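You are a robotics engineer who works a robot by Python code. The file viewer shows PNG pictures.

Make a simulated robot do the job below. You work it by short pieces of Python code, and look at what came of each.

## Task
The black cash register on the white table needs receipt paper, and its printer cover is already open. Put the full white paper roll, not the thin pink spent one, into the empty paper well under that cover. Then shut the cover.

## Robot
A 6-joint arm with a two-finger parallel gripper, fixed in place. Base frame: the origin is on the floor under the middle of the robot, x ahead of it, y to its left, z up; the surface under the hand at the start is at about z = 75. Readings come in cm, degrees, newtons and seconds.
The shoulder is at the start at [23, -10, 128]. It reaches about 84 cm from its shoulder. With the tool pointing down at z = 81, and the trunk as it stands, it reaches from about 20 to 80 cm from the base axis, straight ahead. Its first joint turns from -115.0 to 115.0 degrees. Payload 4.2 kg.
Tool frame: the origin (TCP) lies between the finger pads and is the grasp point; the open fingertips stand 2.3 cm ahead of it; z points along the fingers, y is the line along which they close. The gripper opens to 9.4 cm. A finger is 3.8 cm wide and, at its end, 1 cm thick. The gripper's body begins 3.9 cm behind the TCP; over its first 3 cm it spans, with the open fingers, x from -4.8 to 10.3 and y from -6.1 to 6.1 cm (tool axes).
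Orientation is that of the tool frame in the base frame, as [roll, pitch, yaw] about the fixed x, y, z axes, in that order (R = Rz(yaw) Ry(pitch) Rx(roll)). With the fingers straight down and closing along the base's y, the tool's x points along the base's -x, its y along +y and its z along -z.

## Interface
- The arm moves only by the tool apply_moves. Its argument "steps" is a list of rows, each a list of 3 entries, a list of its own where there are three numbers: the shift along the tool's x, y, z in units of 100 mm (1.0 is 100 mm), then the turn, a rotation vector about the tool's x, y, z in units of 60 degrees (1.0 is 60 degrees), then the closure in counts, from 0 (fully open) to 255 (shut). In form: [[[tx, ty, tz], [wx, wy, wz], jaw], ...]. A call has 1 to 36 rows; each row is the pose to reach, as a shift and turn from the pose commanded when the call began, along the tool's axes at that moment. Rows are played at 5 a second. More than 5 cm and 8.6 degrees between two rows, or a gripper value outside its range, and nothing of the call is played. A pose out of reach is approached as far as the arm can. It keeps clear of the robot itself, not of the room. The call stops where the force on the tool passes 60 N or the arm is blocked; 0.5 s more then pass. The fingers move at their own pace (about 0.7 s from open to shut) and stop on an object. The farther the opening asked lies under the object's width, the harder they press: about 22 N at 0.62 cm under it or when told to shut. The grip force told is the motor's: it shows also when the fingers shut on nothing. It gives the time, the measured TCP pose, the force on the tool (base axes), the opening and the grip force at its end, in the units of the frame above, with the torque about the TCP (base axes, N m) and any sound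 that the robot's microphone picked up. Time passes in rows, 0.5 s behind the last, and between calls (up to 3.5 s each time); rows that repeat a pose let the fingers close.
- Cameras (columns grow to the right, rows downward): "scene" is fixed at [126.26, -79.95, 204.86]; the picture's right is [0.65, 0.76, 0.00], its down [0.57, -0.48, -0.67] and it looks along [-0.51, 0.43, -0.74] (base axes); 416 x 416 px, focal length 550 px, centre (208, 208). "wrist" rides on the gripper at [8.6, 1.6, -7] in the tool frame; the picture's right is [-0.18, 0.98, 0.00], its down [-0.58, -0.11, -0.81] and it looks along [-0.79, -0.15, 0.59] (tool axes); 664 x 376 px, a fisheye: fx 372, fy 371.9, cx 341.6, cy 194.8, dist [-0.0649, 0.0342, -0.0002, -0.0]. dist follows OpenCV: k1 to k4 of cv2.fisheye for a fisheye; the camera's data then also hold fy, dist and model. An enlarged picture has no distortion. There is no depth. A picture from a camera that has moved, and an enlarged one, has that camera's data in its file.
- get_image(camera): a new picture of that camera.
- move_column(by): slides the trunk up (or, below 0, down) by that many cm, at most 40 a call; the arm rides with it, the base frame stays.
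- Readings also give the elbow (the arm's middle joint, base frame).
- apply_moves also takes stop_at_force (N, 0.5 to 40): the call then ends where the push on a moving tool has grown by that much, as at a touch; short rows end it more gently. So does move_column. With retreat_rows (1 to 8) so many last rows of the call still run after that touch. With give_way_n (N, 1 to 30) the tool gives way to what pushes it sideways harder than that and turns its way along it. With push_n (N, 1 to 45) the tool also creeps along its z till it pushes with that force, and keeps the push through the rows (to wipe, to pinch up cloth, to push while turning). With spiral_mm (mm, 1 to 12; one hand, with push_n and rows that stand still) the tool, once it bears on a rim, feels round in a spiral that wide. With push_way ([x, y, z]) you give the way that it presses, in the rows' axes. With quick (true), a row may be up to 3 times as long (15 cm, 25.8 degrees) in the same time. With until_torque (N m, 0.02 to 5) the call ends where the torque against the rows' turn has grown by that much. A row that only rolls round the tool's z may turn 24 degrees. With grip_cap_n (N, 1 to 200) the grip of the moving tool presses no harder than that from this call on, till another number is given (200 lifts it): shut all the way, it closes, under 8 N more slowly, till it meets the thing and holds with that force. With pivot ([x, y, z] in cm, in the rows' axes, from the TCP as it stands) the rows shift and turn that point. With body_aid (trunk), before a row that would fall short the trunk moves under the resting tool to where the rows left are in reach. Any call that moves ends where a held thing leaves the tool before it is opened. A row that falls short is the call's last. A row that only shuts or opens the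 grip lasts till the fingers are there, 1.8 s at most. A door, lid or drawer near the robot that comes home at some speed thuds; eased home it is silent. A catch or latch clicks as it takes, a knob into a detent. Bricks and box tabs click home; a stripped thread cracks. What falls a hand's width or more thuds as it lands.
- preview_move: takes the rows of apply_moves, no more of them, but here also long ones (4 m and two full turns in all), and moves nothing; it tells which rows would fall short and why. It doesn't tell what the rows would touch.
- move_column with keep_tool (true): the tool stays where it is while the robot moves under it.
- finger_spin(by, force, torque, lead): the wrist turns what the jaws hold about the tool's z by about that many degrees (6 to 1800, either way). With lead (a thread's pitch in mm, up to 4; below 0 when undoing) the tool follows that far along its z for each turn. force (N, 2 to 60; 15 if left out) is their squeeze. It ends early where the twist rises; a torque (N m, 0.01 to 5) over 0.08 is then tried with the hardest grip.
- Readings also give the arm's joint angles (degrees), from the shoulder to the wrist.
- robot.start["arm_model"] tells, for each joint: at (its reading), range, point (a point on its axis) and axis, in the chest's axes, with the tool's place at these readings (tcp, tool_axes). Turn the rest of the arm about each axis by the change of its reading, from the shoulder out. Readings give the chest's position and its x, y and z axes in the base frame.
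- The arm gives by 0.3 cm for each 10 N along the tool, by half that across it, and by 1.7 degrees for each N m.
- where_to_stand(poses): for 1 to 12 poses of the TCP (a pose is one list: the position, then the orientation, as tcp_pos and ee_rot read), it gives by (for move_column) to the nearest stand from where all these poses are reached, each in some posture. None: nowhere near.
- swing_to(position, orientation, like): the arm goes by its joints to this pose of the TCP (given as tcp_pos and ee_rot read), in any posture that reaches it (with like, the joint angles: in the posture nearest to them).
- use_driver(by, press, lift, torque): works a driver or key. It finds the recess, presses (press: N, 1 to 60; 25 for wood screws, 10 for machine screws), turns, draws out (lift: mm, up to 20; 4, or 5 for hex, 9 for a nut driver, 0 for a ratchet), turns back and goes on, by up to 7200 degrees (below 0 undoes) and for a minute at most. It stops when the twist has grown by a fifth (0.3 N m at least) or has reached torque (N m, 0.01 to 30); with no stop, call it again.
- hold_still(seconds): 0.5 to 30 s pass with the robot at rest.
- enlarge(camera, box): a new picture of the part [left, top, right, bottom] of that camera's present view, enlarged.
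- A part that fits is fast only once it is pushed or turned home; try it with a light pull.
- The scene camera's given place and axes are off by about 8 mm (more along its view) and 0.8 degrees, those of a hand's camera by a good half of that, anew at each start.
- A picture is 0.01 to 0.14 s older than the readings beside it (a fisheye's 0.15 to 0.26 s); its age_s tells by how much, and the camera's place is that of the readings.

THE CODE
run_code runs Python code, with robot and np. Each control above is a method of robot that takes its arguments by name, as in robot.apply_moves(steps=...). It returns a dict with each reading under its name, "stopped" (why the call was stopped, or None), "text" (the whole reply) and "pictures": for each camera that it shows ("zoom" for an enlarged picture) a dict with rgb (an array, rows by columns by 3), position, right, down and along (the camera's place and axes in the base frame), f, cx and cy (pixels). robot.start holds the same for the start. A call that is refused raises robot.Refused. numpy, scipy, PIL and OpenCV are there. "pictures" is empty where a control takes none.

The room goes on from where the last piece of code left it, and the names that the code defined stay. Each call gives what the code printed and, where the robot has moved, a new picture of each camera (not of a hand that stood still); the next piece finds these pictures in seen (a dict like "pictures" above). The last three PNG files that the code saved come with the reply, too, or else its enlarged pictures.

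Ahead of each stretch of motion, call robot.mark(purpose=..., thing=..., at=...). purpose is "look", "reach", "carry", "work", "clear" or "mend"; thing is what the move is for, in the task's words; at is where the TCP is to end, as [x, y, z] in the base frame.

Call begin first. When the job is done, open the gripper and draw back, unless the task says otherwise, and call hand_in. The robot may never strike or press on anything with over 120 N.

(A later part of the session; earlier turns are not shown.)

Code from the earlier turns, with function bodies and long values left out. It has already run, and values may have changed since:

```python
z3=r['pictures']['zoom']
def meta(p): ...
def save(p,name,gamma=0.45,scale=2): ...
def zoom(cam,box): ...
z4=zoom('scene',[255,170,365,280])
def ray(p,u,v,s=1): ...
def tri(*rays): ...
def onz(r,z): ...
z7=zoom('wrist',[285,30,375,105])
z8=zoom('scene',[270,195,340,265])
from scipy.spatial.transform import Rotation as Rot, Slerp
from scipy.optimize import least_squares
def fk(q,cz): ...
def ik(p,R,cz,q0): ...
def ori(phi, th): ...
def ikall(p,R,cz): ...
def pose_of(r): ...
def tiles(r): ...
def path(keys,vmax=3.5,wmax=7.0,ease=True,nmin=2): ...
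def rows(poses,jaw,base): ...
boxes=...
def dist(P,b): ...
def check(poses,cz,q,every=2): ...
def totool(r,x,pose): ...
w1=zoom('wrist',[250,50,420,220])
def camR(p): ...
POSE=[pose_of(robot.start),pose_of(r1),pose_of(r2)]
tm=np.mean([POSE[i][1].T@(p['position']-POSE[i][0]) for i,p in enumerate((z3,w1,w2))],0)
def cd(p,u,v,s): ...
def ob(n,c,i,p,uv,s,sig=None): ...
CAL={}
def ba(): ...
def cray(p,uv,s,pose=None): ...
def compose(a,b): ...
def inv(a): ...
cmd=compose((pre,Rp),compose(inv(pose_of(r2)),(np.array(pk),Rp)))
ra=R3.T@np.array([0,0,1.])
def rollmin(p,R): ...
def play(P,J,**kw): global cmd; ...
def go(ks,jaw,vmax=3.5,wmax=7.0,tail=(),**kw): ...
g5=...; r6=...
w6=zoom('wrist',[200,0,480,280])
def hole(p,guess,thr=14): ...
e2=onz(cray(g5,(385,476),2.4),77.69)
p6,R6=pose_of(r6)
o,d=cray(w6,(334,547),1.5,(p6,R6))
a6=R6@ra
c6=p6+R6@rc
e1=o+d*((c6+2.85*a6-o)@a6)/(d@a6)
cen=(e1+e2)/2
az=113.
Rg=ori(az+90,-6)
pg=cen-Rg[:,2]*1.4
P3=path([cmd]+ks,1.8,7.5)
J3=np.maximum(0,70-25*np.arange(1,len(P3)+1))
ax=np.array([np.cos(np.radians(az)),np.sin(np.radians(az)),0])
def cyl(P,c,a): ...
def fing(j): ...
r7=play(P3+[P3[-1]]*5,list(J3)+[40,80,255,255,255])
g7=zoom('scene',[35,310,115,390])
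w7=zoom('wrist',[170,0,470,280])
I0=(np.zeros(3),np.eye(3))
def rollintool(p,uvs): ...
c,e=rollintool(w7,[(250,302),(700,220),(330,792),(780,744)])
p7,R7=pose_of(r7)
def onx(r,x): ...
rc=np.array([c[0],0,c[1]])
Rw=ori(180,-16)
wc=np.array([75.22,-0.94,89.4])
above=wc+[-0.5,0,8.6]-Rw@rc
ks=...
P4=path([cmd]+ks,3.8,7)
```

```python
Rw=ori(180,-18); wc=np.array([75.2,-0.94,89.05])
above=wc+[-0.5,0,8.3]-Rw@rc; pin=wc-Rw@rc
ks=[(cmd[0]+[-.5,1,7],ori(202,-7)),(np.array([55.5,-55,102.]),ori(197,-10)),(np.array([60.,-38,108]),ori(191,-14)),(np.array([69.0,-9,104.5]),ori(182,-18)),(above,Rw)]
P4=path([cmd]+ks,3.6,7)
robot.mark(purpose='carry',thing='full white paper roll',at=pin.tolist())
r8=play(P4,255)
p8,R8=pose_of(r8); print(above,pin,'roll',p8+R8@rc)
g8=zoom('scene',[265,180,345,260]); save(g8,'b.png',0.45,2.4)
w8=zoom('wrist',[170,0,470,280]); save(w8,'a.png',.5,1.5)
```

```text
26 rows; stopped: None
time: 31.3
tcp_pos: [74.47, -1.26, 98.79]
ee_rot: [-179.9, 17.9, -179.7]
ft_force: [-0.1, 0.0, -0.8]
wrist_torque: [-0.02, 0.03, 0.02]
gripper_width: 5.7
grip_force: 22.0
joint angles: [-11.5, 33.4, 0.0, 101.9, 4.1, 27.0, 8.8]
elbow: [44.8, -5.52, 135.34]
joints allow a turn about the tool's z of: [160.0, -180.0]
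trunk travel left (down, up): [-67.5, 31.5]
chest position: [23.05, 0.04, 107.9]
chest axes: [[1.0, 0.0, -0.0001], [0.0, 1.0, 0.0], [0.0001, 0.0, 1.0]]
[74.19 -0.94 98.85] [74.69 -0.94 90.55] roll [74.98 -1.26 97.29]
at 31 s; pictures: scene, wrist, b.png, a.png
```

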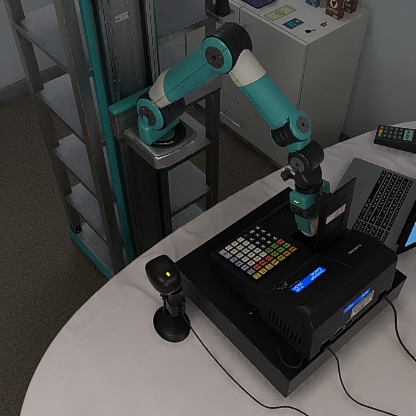

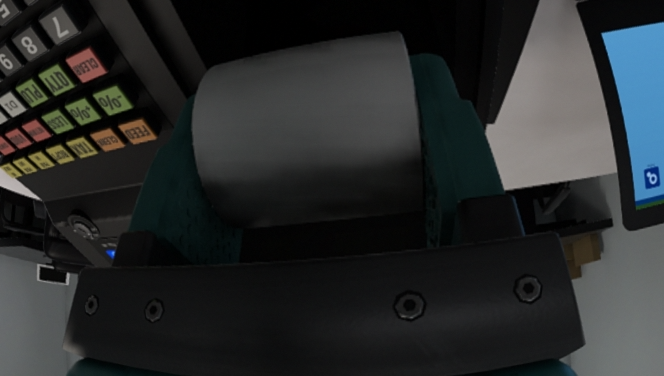

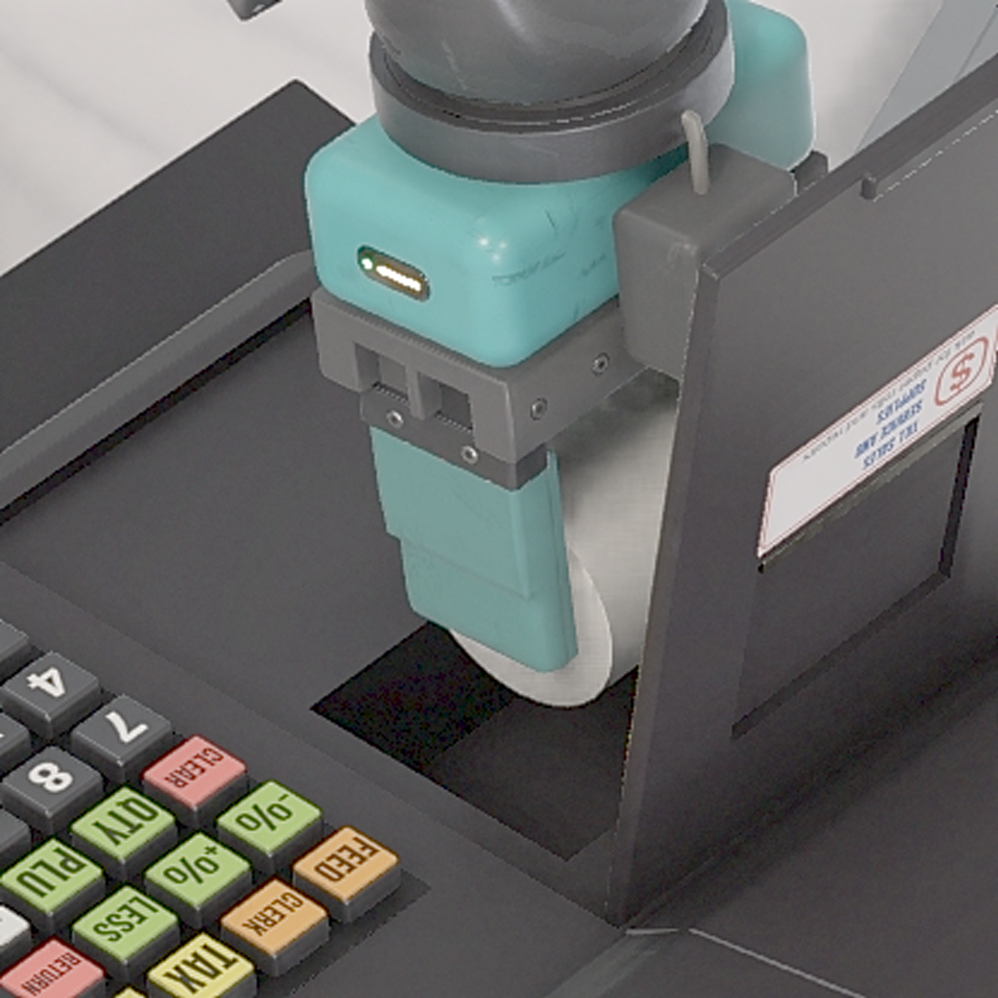

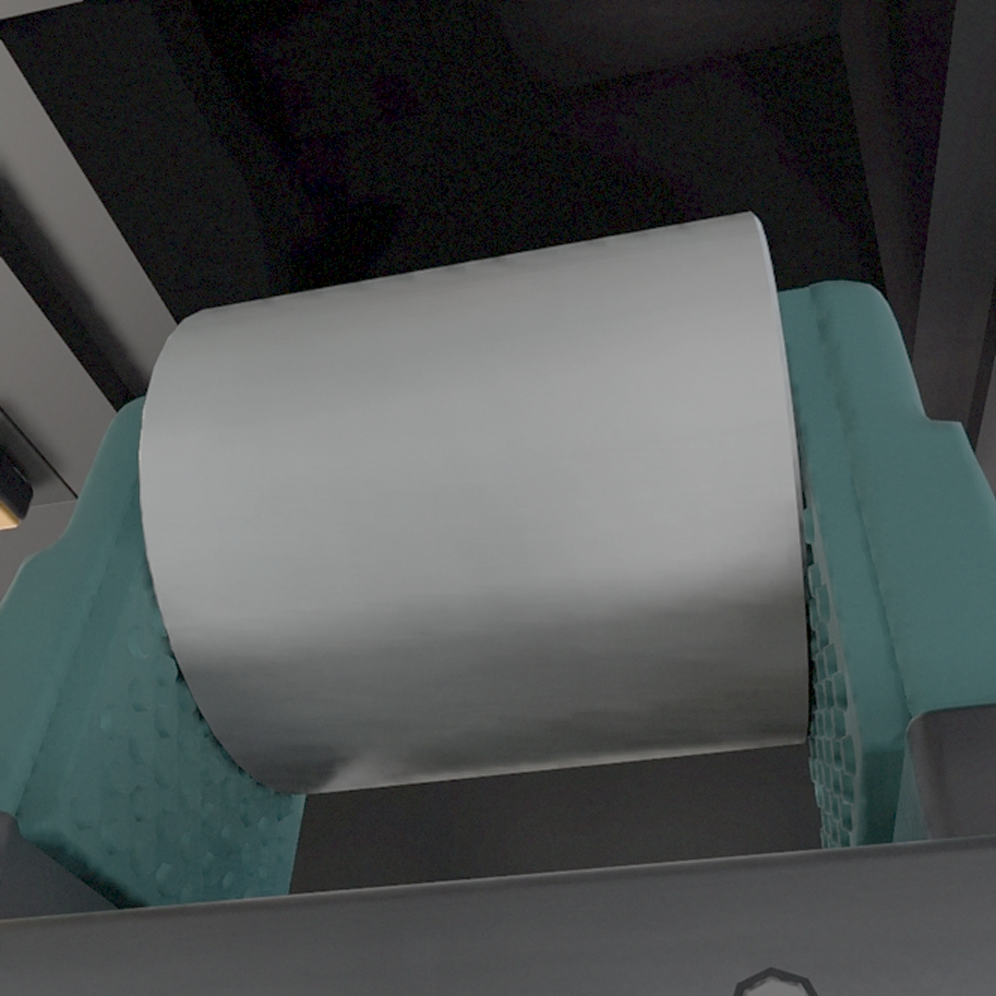

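```python
w8k=zoom('wrist',[40,0,230,160]); save(w8k,'a.png',.6,1.5)
def proj(p,X,s,pose=None):
    o,Rc=CAL['S'] if pose is None else compose(pose,CAL['W'])
    v=Rc.T@(np.array(X)-o); return np.array([p['f']*v[0]/v[2]+p['cx'],p['f']*v[1]/v[2]+p['cy']])*s
for n in('wellFR','CLEAR','FEED','7'): print(n,proj(w8k,CAL[n],1.5,(p8,R8)))
for y in(-3.94,-2.16): print(proj(g8,p8+R8@[-2.63,y,-4.85],2.4))
```

```text
wellFR [716.42 272.09]
CLEAR [374.88 490.64]
FEED [661.06 763.73]
7 [140.69 270.  ]
[544.11 419.67]
[605.96 375.09]
at 31 s; pictures: a.png
```

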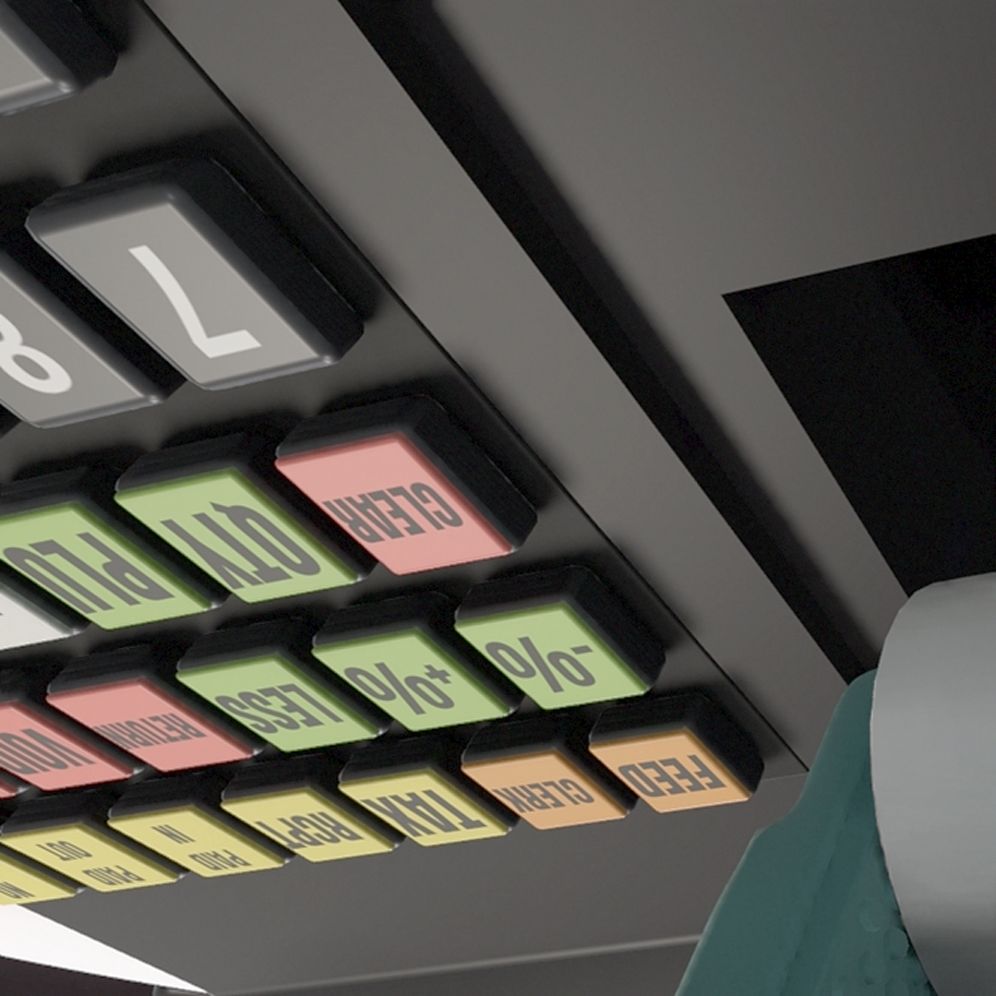

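```python
def f(d):
    P=(p8+d,R8); e=[]
    for n,uv,s in(('wellFR',(722,295),3),('CLEAR',(394,506),6),('FEED',(670,774),6)): e+=list((proj(w8k,CAL[n],1.5,P)-uv)/s)
    for y,uv in((-3.94,(539,408)),(-2.16,(601,363))): e+=list((proj(g8,P[0]+R8@[-2.63,y,-4.85],2.4)-uv)/2.5)
    return e
s=least_squares(f,np.zeros(3)); print(s.x,s.fun); off=s.x
print('true tcp',p8+off,'cmd',cmd[0])
print(w8k['position'],w8['position'],p8+R8@tm)
```

```text
[-0.26  0.13  0.04] [ 0.5   0.05 -0.65  0.25 -0.45 -0.42  0.04 -0.15 -0.05  0.07]
true tcp [74.21 -1.13 98.83] cmd [74.19 -0.94 98.85]
[ 64.06   0.51 102.89] [ 64.06   0.51 102.89] [ 64.14   0.33 102.77]
at 31 s; pictures: none, as the robot has not moved
```

```python
Rw=ori(179.8,-16); pin=np.array([75.3,-0.80,89.05])-Rw@rc
robot.mark(purpose='carry',thing='full white paper roll',at=pin.tolist())
P=path([cmd,(pin+[-.1,0,5.5],ori(179.8,-17)),(pin+[0,0,.5],Rw)],0.5,3,ease=False)+[(pin+[0,0,h],Rw) for h in(.3,.15,0,-.12,-.24)]
r9=play(P,255,stop_at_force=3.5)
p9,R9=pose_of(r9); print('roll',p9+R9@rc)
g9=zoom('scene',[265,190,345,270]); save(g9,'b.png',0.45,2.4)
w9=zoom('wrist',[100,0,560,300]); save(w9,'a.png',.5,1.5)
```

```text
21 rows; stopped: stopped in row 21: the force on the tool changed by as much as was asked; the commanded pose now lies on the row's line, as far along as the tool got
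time: 36.0
tcp_pos: [74.98, -0.91, 90.6]
ee_rot: [179.8, 16.3, 179.7]
ft_force: [0.4, 2.1, 0.7]
wrist_torque: [-0.04, 0.01, -0.02]
gripper_width: 5.7
grip_force: 21.7
joint angles: [-11.4, 43.6, 0.0, 100.6, 3.3, 19.8, 10.1]
elbow: [49.22, -4.64, 130.92]
joints allow a turn about the tool's z of: [160.0, -180.0]
trunk travel left (down, up): [-67.5, 31.5]
chest position: [23.05, 0.04, 107.9]
chest axes: [[1.0, 0.0, 0.0], [0.0, 1.0, 0.0], [0.0, 0.0, 1.0]]
stopped in row 21: the force on the tool changed by as much as was asked; the commanded pose now lies on the row's line, as far along as the tool got
roll [75.45 -0.91 89.08]
at 36 s; pictures: scene, wrist, b.png, a.png
```

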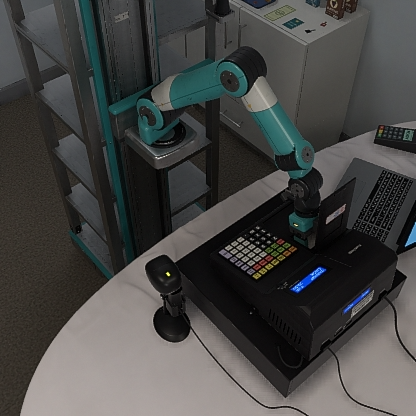

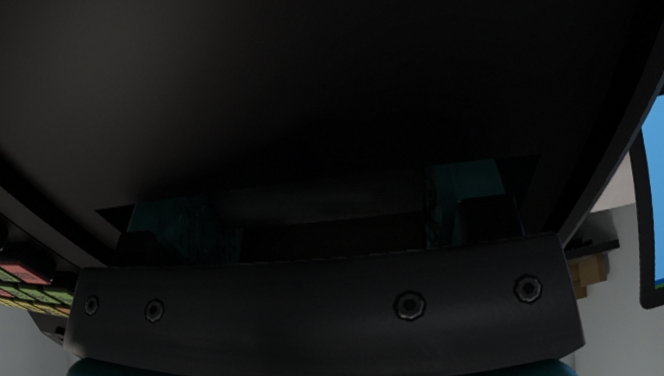

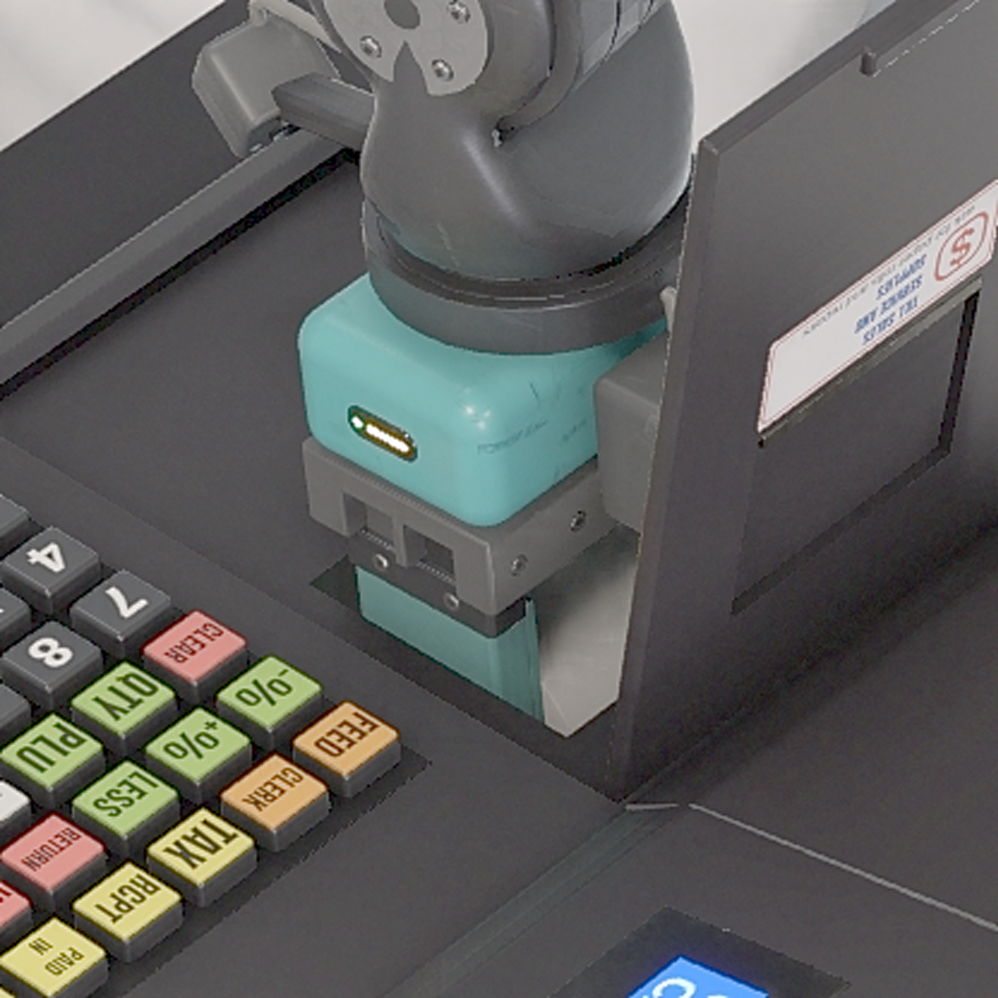

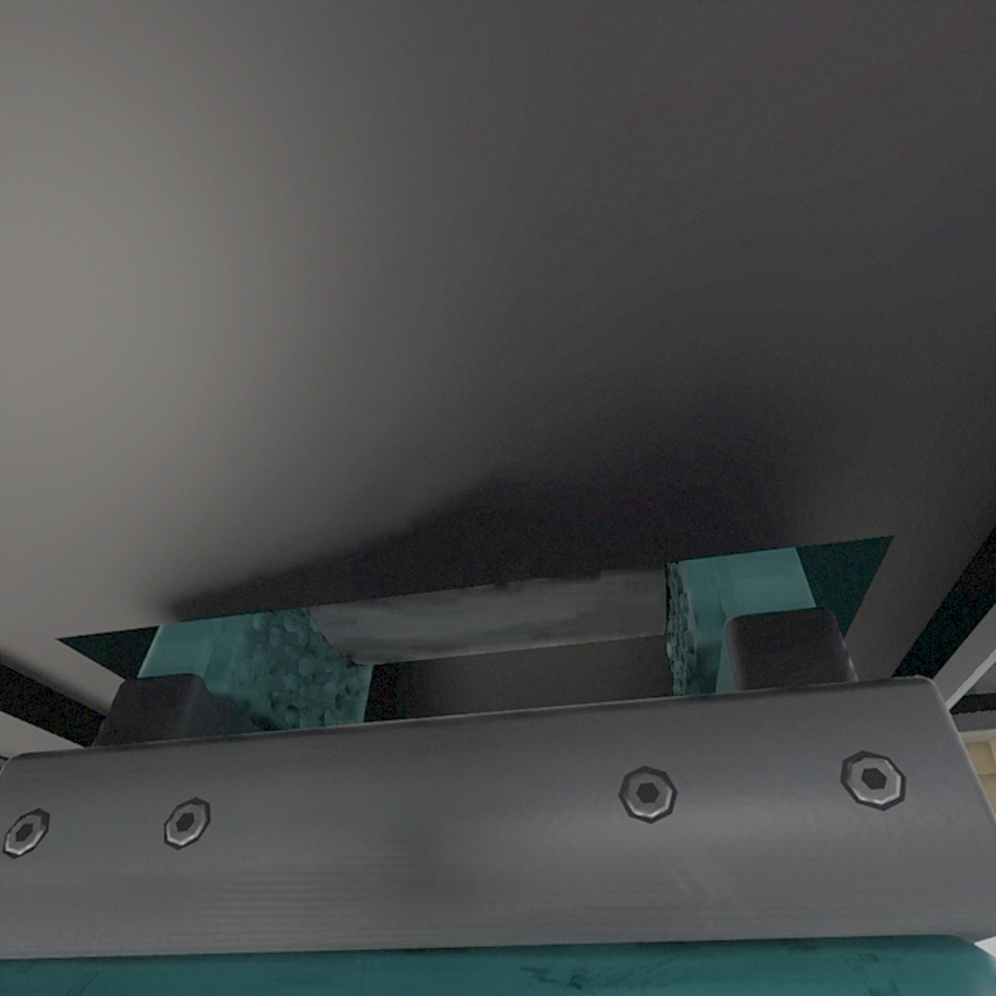

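```python
def ony(r,y): o,d=r; return o+d*(y-o[1])/d[1]
for n,p,uv,s,y in [('top inner',g9,(701,143),2.4,-6.87),('top outer',g9,(716,153),2.4,-6.87),('bot inner',g9,(607,793),2.4,-6.87),('bot outer',g9,(624,803),2.4,-6.87),
  ('topL inner',z4,(948,67),2.5,4.99),('topL outer',z4,(958,74),2.5,4.99),('recFR',z4,(66,501),2.5,-6.95),('recFL',z4,(361,298),2.5,5.07),('recFLb',z4,(362,313),2.5,5.07),('tab',g9,(872,72),2.4,-2.94)]:
    print(n,ony(cray(p,uv,s),y))
print(ony(cray(z3,(297,935),1.5,POSE[0]),-6.87),ony(cray(w1,(247,884),1.5,POSE[1]),-6.87))
print('recFL floor',*tri(cray(z4,(361,298),2.5),cray(w1,(622,52),1.5,POSE[1])))
def oc(b):
    b=np.radians(b); return np.c_[[0,1,0],[np.cos(b),0,np.sin(b)],[np.sin(b),0,-np.cos(b)]]
for p,b in (([78.5,-.94,117.3],6),([79,-.94,112.6],4),([66,-.94,105],22),([64,-.94,93],4)):
    print(ik(np.array(p),oc(b),108,[-10,30,0,80,0,40,100]))
```

```text
top inner [ 79.28  -6.87 112.99]
top outer [ 79.63  -6.87 113.02]
bot inner [80.53 -6.87 94.67]
bot outer [80.96 -6.87 94.78]
topL inner [ 79.3    4.99 113.08]
topL outer [ 79.61   4.99 113.08]
recFR [62.54 -6.95 90.26]
recFL [62.68  5.07 90.51]
recFLb [62.81  5.07 89.96]
tab [ 79.98  -2.94 112.72]
[ 79.14  -6.87 113.68] [79.91 -6.87 95.16]
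recFL floor [62.7   5.   90.56] [0.04, 0.04]
(array([-10.45,  35.53,   0.  ,  60.18,   5.37,  78.34,  95.13]), np.float64(1.7540992006306957e-14))
(array([-9.84, 38.23,  0.  , 63.94,  2.45, 73.88, 97.46]), np.float64(6.4583416698999665e-12))
(array([-15.4 ,  15.8 ,   0.  , 119.07,   6.23,  23.73, 101.81]), np.float64(1.7141926374269838e-14))
(array([-13.17,  32.64,   0.  , 116.75,   1.01,  26.71, 102.68]), np.float64(1.5141073115369833e-14))
at 36 s; pictures: none, as the robot has not moved
```

```python
Hh=np.array([80.75,-0.94,94.75])
def cdir(a): a=np.radians(a); return np.array([-np.sin(a),0,np.cos(a)]),np.array([np.cos(a),0,np.sin(a)])
def box_pts(x,y,z): return np.array(np.meshgrid(np.linspace(*x,6),np.linspace(*y,6),np.linspace(*z,8))).reshape(3,-1).T
def hand(j):
    h=4.68*(1-j/255)
    ring=np.array([[4.4*np.cos(t),4.4*np.sin(t),z] for t in np.linspace(0,6.28,20) for z in np.linspace(-21,-8.5,12)])
    return np.vstack([box_pts((-1.9,1.9),(h,h+1.3),(-3.9,2.3)),box_pts((-1.9,1.9),(-h-1.3,-h),(-3.9,2.3)),box_pts((-2.8,2.8),(-5.5,5.5),(-8.8,-3.9)),box_pts((-4.8,-2.8),(-1.6,1.6),(-8.8,-4.8)),box_pts((6,10.3),(0,3.7),(-10,-5)),ring])
def covd(P,a):
    e,n=cdir(a); v=P-Hh
    return dist(np.c_[v@e,v[:,1],v@n],([0,-6,-.25],[18.4,6,.25]))
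def cpose(a,b,w,rr=15.4):
    e,n=cdir(a); R=oc(b); tip=Hh+rr*e+0.25*n
    return tip-R[:,1]*w/2-R[:,2]*2.3,R
jw=lambda w:255*(1-w/9.35)
st=(np.array([79.15,-.94,112.45]),oc(4))
ks=[(cmd[0]+[-.1,0,3],cmd[1]),(cmd[0]+[-.9,0,7],ori(180,-16)),(np.array([71.8,-.94,107]),Slerp([0,1],Rot.from_matrix([ori(180,-16),oc(8)]))(.45).as_matrix()),(np.array([74.3,-.94,116.3]),Slerp([0,1],Rot.from_matrix([ori(180,-16),oc(8)]))(.9).as_matrix()),(np.array([78.7,-.94,116.6]),oc(6)),st]
P5=path([cmd]+ks,2.0,7.5); n=len(P5)
J5=np.interp(np.arange(n),[0,8,n-6],[80,80,jw(3.2)])
for (p,R),j in zip(P5,J5): print(p,round(j),round(covd(hand(j)@R.T+p,4),2))
print(robot.preview_move(steps=rows(P5,J5,cmd))['text'])
```

```text
[74.98 -0.91 91.26] 80 2.08
[74.95 -0.91 92.58] 80 2.01
[74.75 -0.91 94.56] 80 2.07
[74.35 -0.91 96.5 ] 80 2.32
[73.88 -0.91 98.38] 80 2.55
[ 73.41  -0.92 100.13] 80 2.71
[ 72.97  -0.92 101.8 ] 80 2.93
[ 72.55  -0.93 103.46] 80 3.16
[ 72.16  -0.93 105.16] 80 2.93
[ 71.81  -0.94 106.95] 93 2.75
[ 71.52  -0.94 108.87] 105 2.76
[ 71.4   -0.94 110.82] 118 3.48
[ 71.59  -0.94 112.7 ] 130 3.34
[ 72.23  -0.94 114.39] 143 2.86
[ 73.46  -0.94 115.77] 155 2.2
[ 75.21  -0.94 116.68] 168 1.87
[ 77.16  -0.94 117.03] 168 1.86
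[ 78.93  -0.94 116.34] 168 1.51
[ 79.32  -0.94 114.43] 168 1.32
[ 79.23  -0.94 113.11] 168 1.11
[ 79.15  -0.94 112.45] 168 0.99
every row is in reach
at 36 s; pictures: scene, wrist
```

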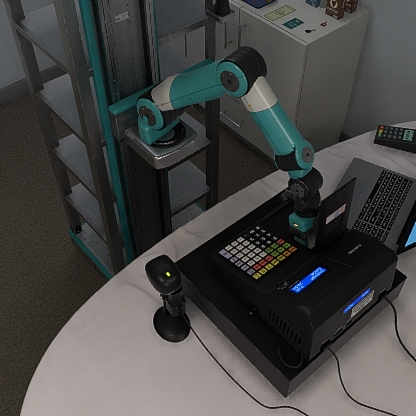

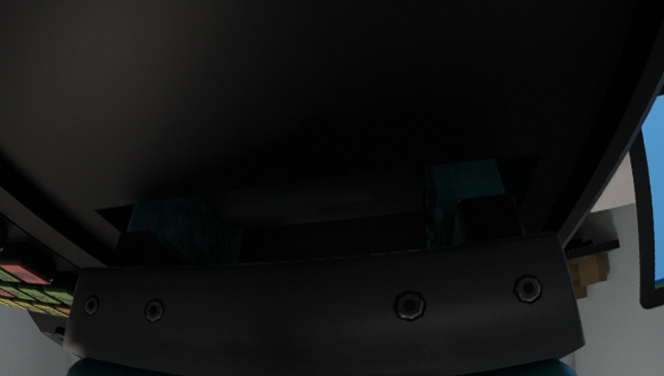

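```python
ks[3]=(ks[3][0]+[-.3,0,.5],ks[3][1]); ks[4]=(ks[4][0]+[0,0,.5],ks[4][1])
robot.mark(purpose='clear',thing='full white paper roll',at=ks[1][0].tolist())
r=play([cmd]*3,[98,88,80])
P5=path([cmd]+ks,1.9,7.5); n=len(P5)
J5=np.interp(np.arange(n),[0,8,n-6],[80,80,jw(3.2)])
if r['gripper_width']>6.1 and np.linalg.norm(r['ft_force'])<3:
    robot.mark(purpose='reach',thing='printer cover',at=st[0].tolist())
    r10=play(P5,J5)
    g10=zoom('scene',[270,150,380,260]); save(g10,'b.png',0.45,2.4)
    w10=zoom('wrist',[150,0,500,300]); save(w10,'a.png',.5,1.5)
```

```text
3 rows; stopped: None
time: 37.1
tcp_pos: [74.98, -0.93, 90.56]
ee_rot: [-179.9, 15.9, 179.8]
ft_force: [0.3, -0.7, 0.1]
mean force: [-0.05, 0.07, -0.04]
wrist_torque: [0.02, 0.03, -0.01]
gripper_width: 6.47
grip_force: 0.1
joint angles: [-11.5, 43.8, 0.0, 100.4, 3.5, 20.2, 10.0]
elbow: [49.17, -4.6, 130.51]
joints allow a turn about the tool's z of: [160.0, -180.0]
trunk travel left (down, up): [-67.5, 31.5]
chest position: [23.05, 0.03, 107.9]
chest axes: [[1.0, 0.0, -0.0001], [0.0, 1.0, 0.0], [0.0001, 0.0, 1.0]]
22 rows; stopped: None
time: 41.8
tcp_pos: [79.21, -0.96, 112.46]
ee_rot: [176.1, 0.3, 90.1]
ft_force: [0.0, -0.1, 0.1]
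wrist_torque: [0.02, -0.03, -0.01]
gripper_width: 3.18
grip_force: 0.1
joint angles: [-9.9, 38.5, 0.0, 63.4, 3.3, 74.2, 96.6]
elbow: [47.23, -6.08, 133.08]
joints allow a turn about the tool's z of: [70.0, -270.0]
trunk travel left (down, up): [-67.5, 31.5]
chest position: [23.04, 0.04, 107.9]
chest axes: [[1.0, 0.0, 0.0], [0.0, 1.0, 0.0], [0.0, 0.0, 1.0]]
at 42 s; pictures: scene, wrist, b.png, a.png
```

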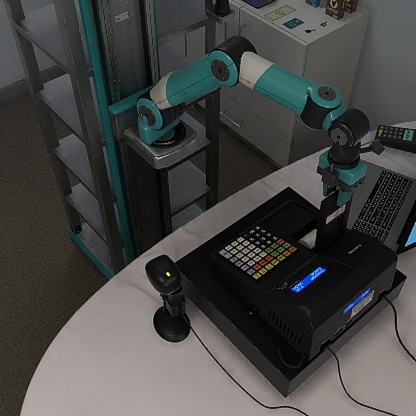

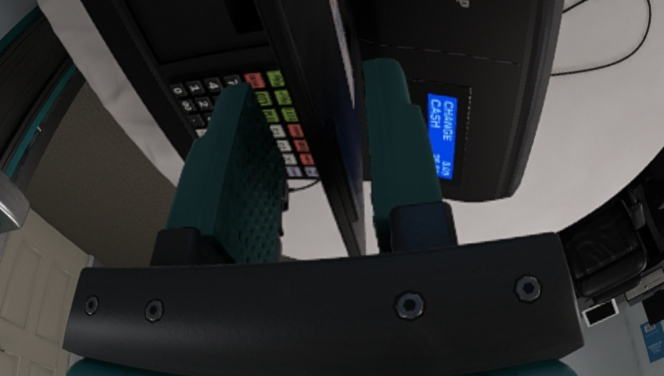

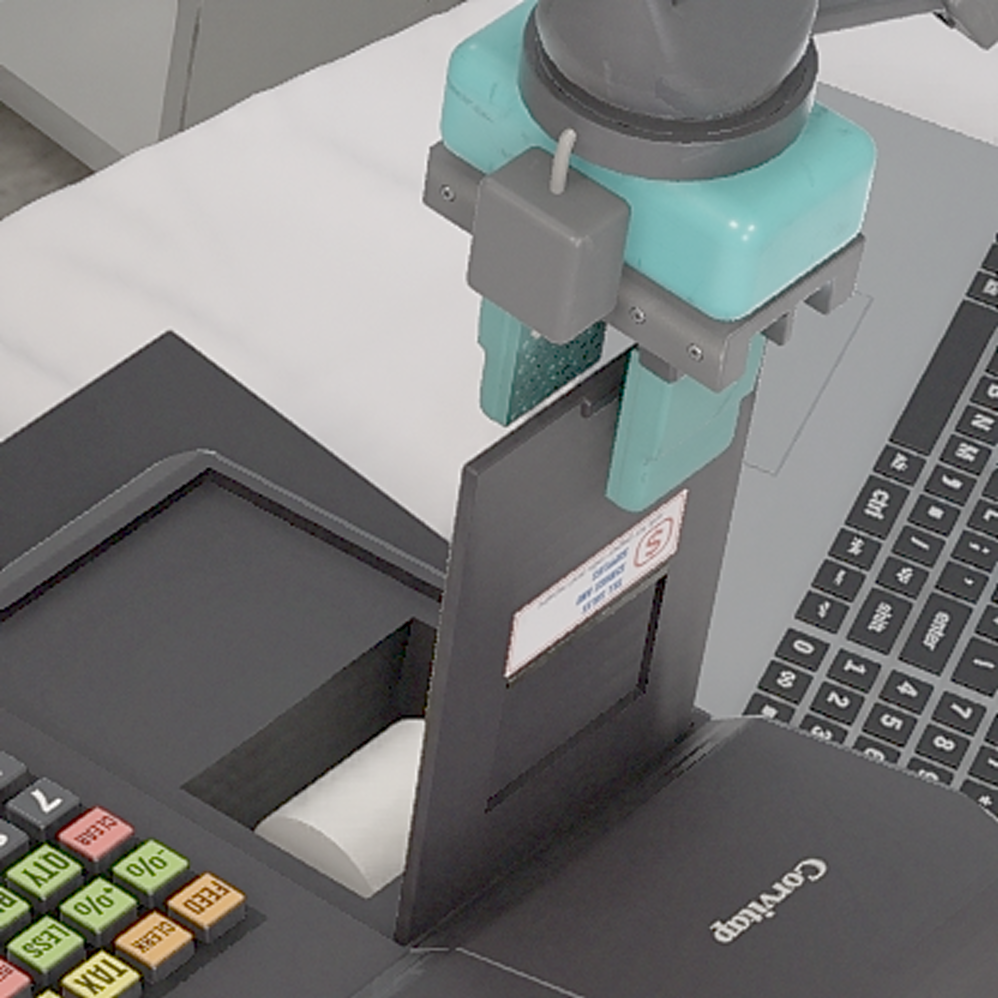

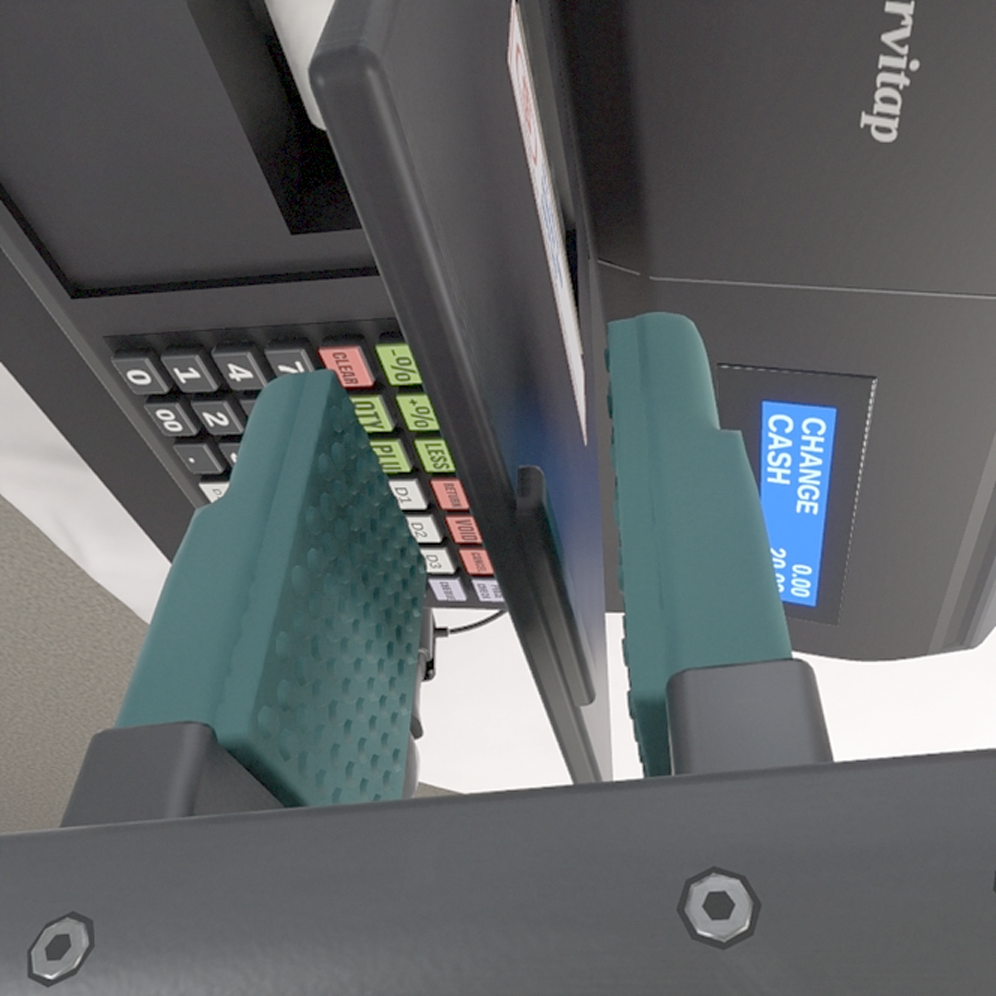

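```python
A=np.linspace(6,58,14); P6=[cpose(a,np.interp(a,[4,58],[4,16]),3.2) for a in A]
robot.mark(purpose='work',thing='printer cover',at=cpose(104,6,3.8)[0].tolist())
r11=play(P6,jw(3.2),stop_at_force=12)
g11=zoom('scene',[250,160,360,270]); save(g11,'b.png',0.45,2.4)
w11=zoom('wrist',[150,0,500,300]); save(w11,'a.png',.5,1.5)
```

```text
14 rows; stopped: None
time: 48.7
tcp_pos: [65.65, -0.98, 105.19]
ee_rot: [164.7, 0.1, 89.9]
ft_force: [-1.1, 0.2, 0.6]
wrist_torque: [0.01, -0.01, 0.02]
gripper_width: 3.23
grip_force: 0.4
joint angles: [-14.3, 17.0, 0.0, 115.3, 4.6, 32.8, 101.4]
elbow: [36.32, -6.58, 140.34]
joints allow a turn about the tool's z of: [70.0, -270.0]
trunk travel left (down, up): [-67.5, 31.5]
chest position: [23.04, 0.04, 107.9]
chest axes: [[1.0, 0.0, 0.0], [0.0, 1.0, 0.0], [0.0, 0.0, 1.0]]
at 49 s; pictures: scene, wrist, b.png, a.png
```

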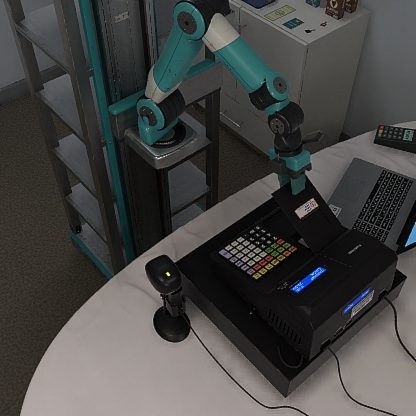

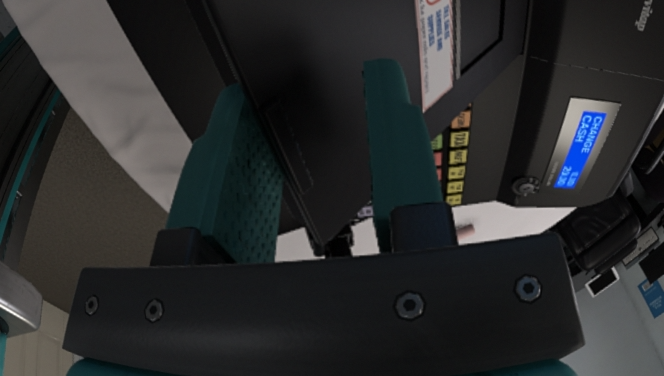

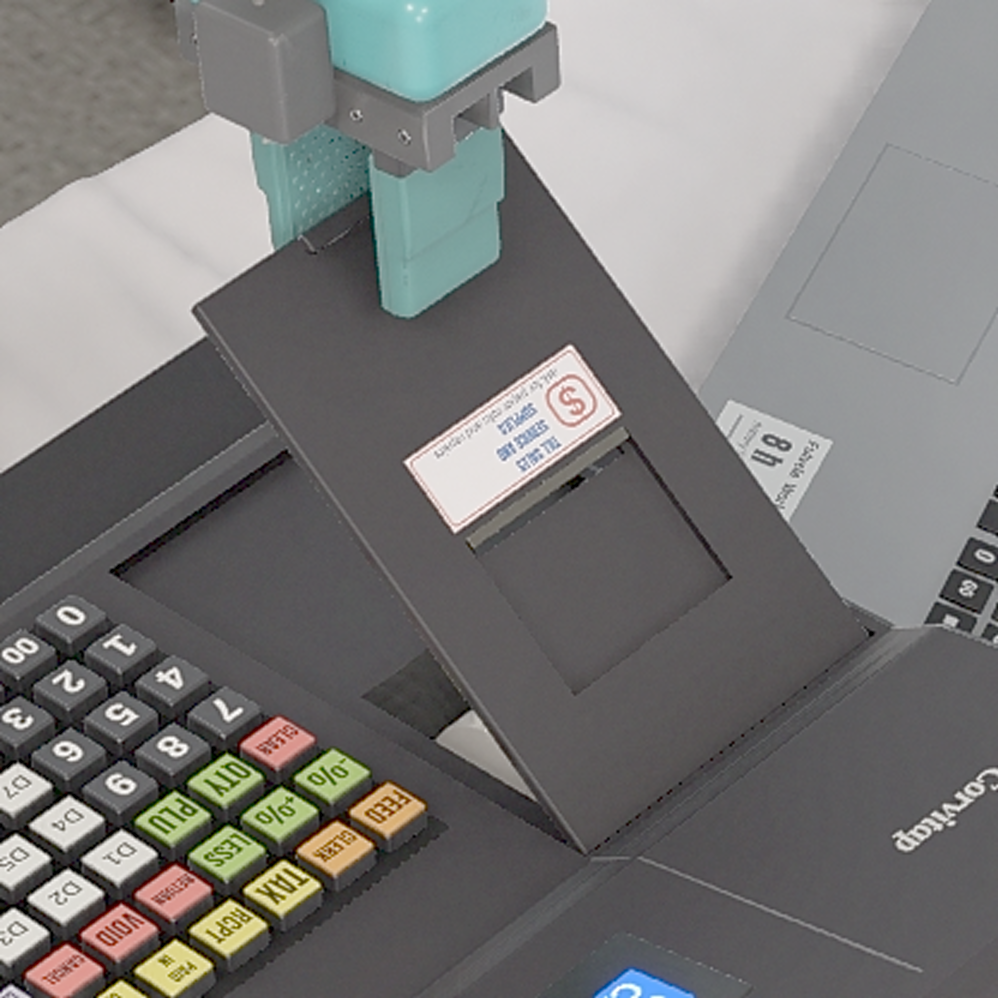

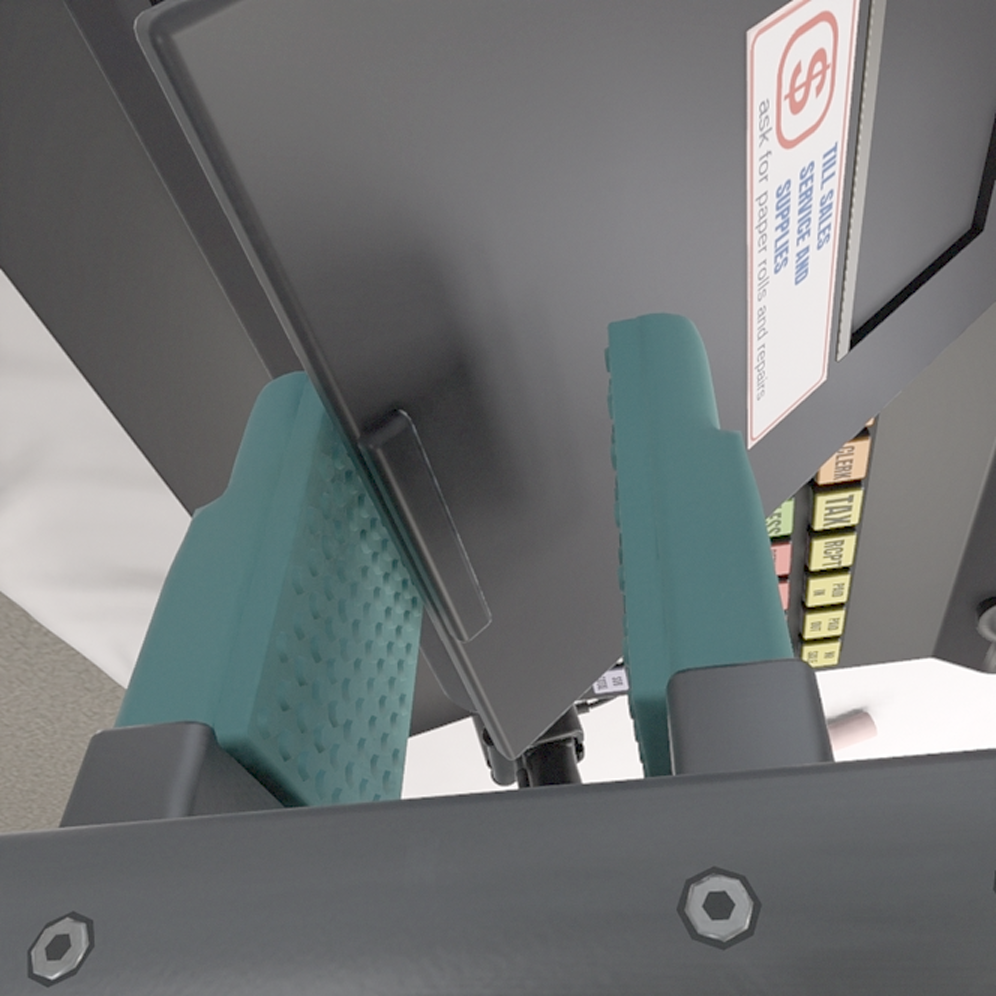

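```python
p11,R11=pose_of(r11)
w11b=zoom('wrist',[150,0,500,300]); print(np.abs(w11b['rgb'].astype(float)-w11['rgb']).mean())
for uv,x in(((135,25),5.93),((165,42),5.93),((508,758),-5.93),((518,752),-5.93),((336,373),1.87),((609,324),1.87)):
    t=onx(cray(w11,uv,1.5,I0),x); X=p11+R11@t; v=X-Hh
    print(t,X,np.hypot(v[0],v[2]),np.degrees(np.arctan2(-v[0],v[2])))
X=ony(cray(g11,(198,308),2.4),-6.87); v=X-Hh; print(X,np.hypot(v[0],v[2]),np.degrees(np.arctan2(-v[0],v[2])),R11.T@(X-p11))
print('hinge end',ony(cray(g11,(587,851),2.4),-6.87))
# front rim of the register
for uv in((0,498),(150,395),(300,291),(150,420),(150,442)):
    o,d=cray(z4,uv,2.5); n=np.array([-np.sin(np.radians(13.9)),0,np.cos(np.radians(13.9))]); print(o+d*((np.array([62.7,0,90.53])-o)@n)/(d@n))
for b in (45,55,62): 
    print(b); check([(np.array([61,-.94,94.5]),oc(b))],108,r11['joint angles'])
```

```text
1.7433612461895776
[ 5.93 -1.24  0.6 ] [ 64.62   4.95 104.27] 18.72745939419866 59.45179146033021
[ 5.93 -0.86  0.09] [ 64.86   4.95 104.87] 18.841199085033622 57.516599248388026
[-5.93 -1.26  0.95] [ 64.67  -6.91 103.95] 18.526135607609294 60.2192001275141
[-5.93 -1.08  1.06] [ 64.88  -6.91 103.9 ] 18.318129971081998 60.03896028370084
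[ 1.87 -1.63  2.13] [ 64.64   0.89 102.71] 17.965334114832633 63.71100781016102
[1.87 1.7  2.21] [ 67.88   0.88 103.51] 15.568589886468661 55.77550902135224
[ 64.62  -6.87 103.51] 18.35070377452911 61.491808817839704 [-5.89 -1.43  1.36]
hinge end [80.83 -6.87 94.88]
[61.16 -8.26 90.15]
[61.15 -2.17 90.15]
[61.1   4.17 90.13]
[61.95 -2.99 90.34]
[62.65 -3.7  90.52]
45
0 [61.   -0.94 94.5 ] [-26.  29.   0. 145.  22. -34. 121.] 0.0 {'drawer': (3.3, 11.6), 'reg': (1.5, 4.6)}
55
0 [61.   -0.94 94.5 ] [-32.  36.   0. 147.  38. -45. 139.] 0.68 {'drawer': (2.9, 10.2), 'reg': (0.4, 4.1)}
62
0 [61.   -0.94 94.5 ] [-37.  43.   0. 147.  56. -50. 159.] 1.62 {'drawer': (2.8, 9.1), 'reg': (0.0, 3.3)}
at 49 s; pictures: 084_zoom.png
```

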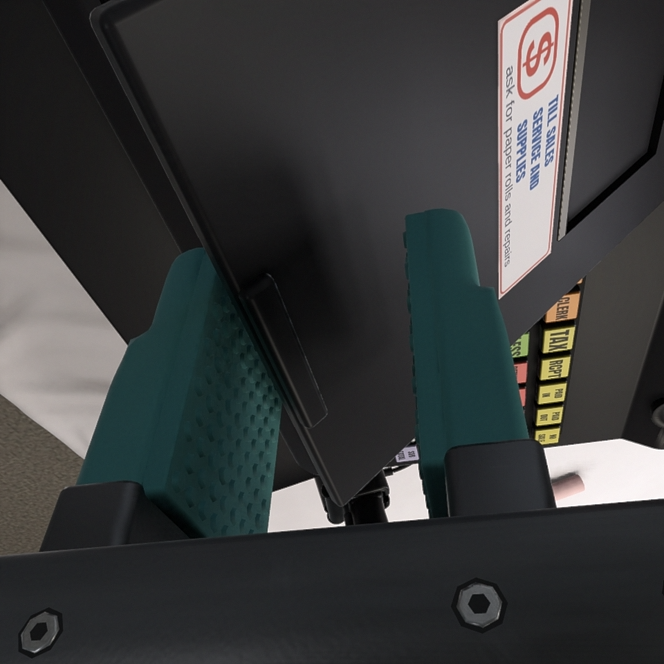

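```python
def epose(a,b,s,w=3.2):
    e,n=cdir(a); R=oc(b); E=Hh+18.35*e-0.22*n
    return E+R[:,1]*w/2+R[:,2]*(s-2.3),R
a0,s0=least_squares(lambda x:epose(x[0],16,x[1])[0]-cmd[0],[61,1]).x; print(a0,s0)
K=np.array([(a0,16,s0),(67,28,1.15),(73,38,1.5),(80,40,1.55),(90,40,1.45),(95,40,1.2),(98,40,.75),(99.6,40,.35)])
A=[64.5,67,70,73,77,81,85,89,92.5,95,97,98.5,99.6]
P7=[epose(a,np.interp(a,K[:,0],K[:,1]),np.interp(a,K[:,0],K[:,2])) for a in A]+[epose(100.4,40,0),epose(101.3,40,-.4),epose(102,40,-.8)]
print([np.round((p+R@[0,-2.6,2.3])[[0,2]],2).tolist() for p,R in P7[-7:]])
check(P7,108,r11['joint angles'],3)
pv=robot.preview_move(steps=rows(P7,jw(3.2),cmd))['text']; print(pv)
if 'every row' in pv:
    robot.mark(purpose='work',thing='printer cover',at=P7[-1][0].tolist())
    r12=play(P7,jw(3.2),stop_at_force=10)
    g12=zoom('scene',[250,180,350,280]); save(g12,'b.png',0.45,2.4)
    w12=zoom('wrist',[150,0,500,300]); save(w12,'a.png',.5,1.5)
```

```text
61.84599642597138 1.0128582016467222
[[62.49, 91.37], [62.38, 90.96], [62.27, 90.7], [62.15, 90.56], [61.98, 90.58], [61.78, 90.6], [61.57, 90.69]]
0 [ 65.12  -0.94 104.18] [-16.  16.   0. 122.   6.  21. 102.] 0.0 {'reg': (4.9, 14.1), 'cover': (7.8, 13.1)}
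3 [ 63.91  -0.94 101.52] [-20.  16.   0. 135.  12.  -7. 107.] 0.0 {'reg': (1.1, 10.2)}
6 [63.16 -0.94 97.77] [-21.  22.   0. 138.  14. -18. 111.] 0.0 {'drawer': (6.8, 15.5), 'reg': (0.0, 6.6)}
9 [63.01 -0.94 94.8 ] [-21.  27.   0. 139.  15. -24. 113.] 0.0 {'drawer': (3.8, 12.5), 'reg': (0.0, 3.9)}
12 [62.67 -0.94 94.  ] [-22.  29.   0. 140.  15. -26. 114.] 0.0 {'drawer': (3.0, 11.7), 'reg': (0.3, 3.3)}
15 [62.08 -0.94 94.12] [-22.  28.   0. 141.  16. -26. 115.] 0.0 {'drawer': (3.1, 11.8), 'reg': (0.9, 3.8)}
every row is in reach
16 rows; stopped: None
time: 54.5
tcp_pos: [62.09, -0.97, 94.27]
ee_rot: [140.7, 0.2, 89.9]
ft_force: [0.6, -0.4, -0.6]
wrist_torque: [-0.01, 0.0, -0.01]
gripper_width: 3.21
grip_force: 0.0
joint angles: [-22.0, 27.4, 0.0, 140.8, 15.3, -24.7, 113.8]
elbow: [40.86, -2.8, 137.14]
joints allow a turn about the tool's z of: [50.0, -280.0]
trunk travel left (down, up): [-67.5, 31.5]
chest position: [23.05, 0.03, 107.9]
chest axes: [[1.0, 0.0, 0.0], [0.0, 1.0, 0.0001], [0.0, -0.0001, 1.0]]
heard: click
at 55 s; pictures: scene, wrist, b.png, a.png
```

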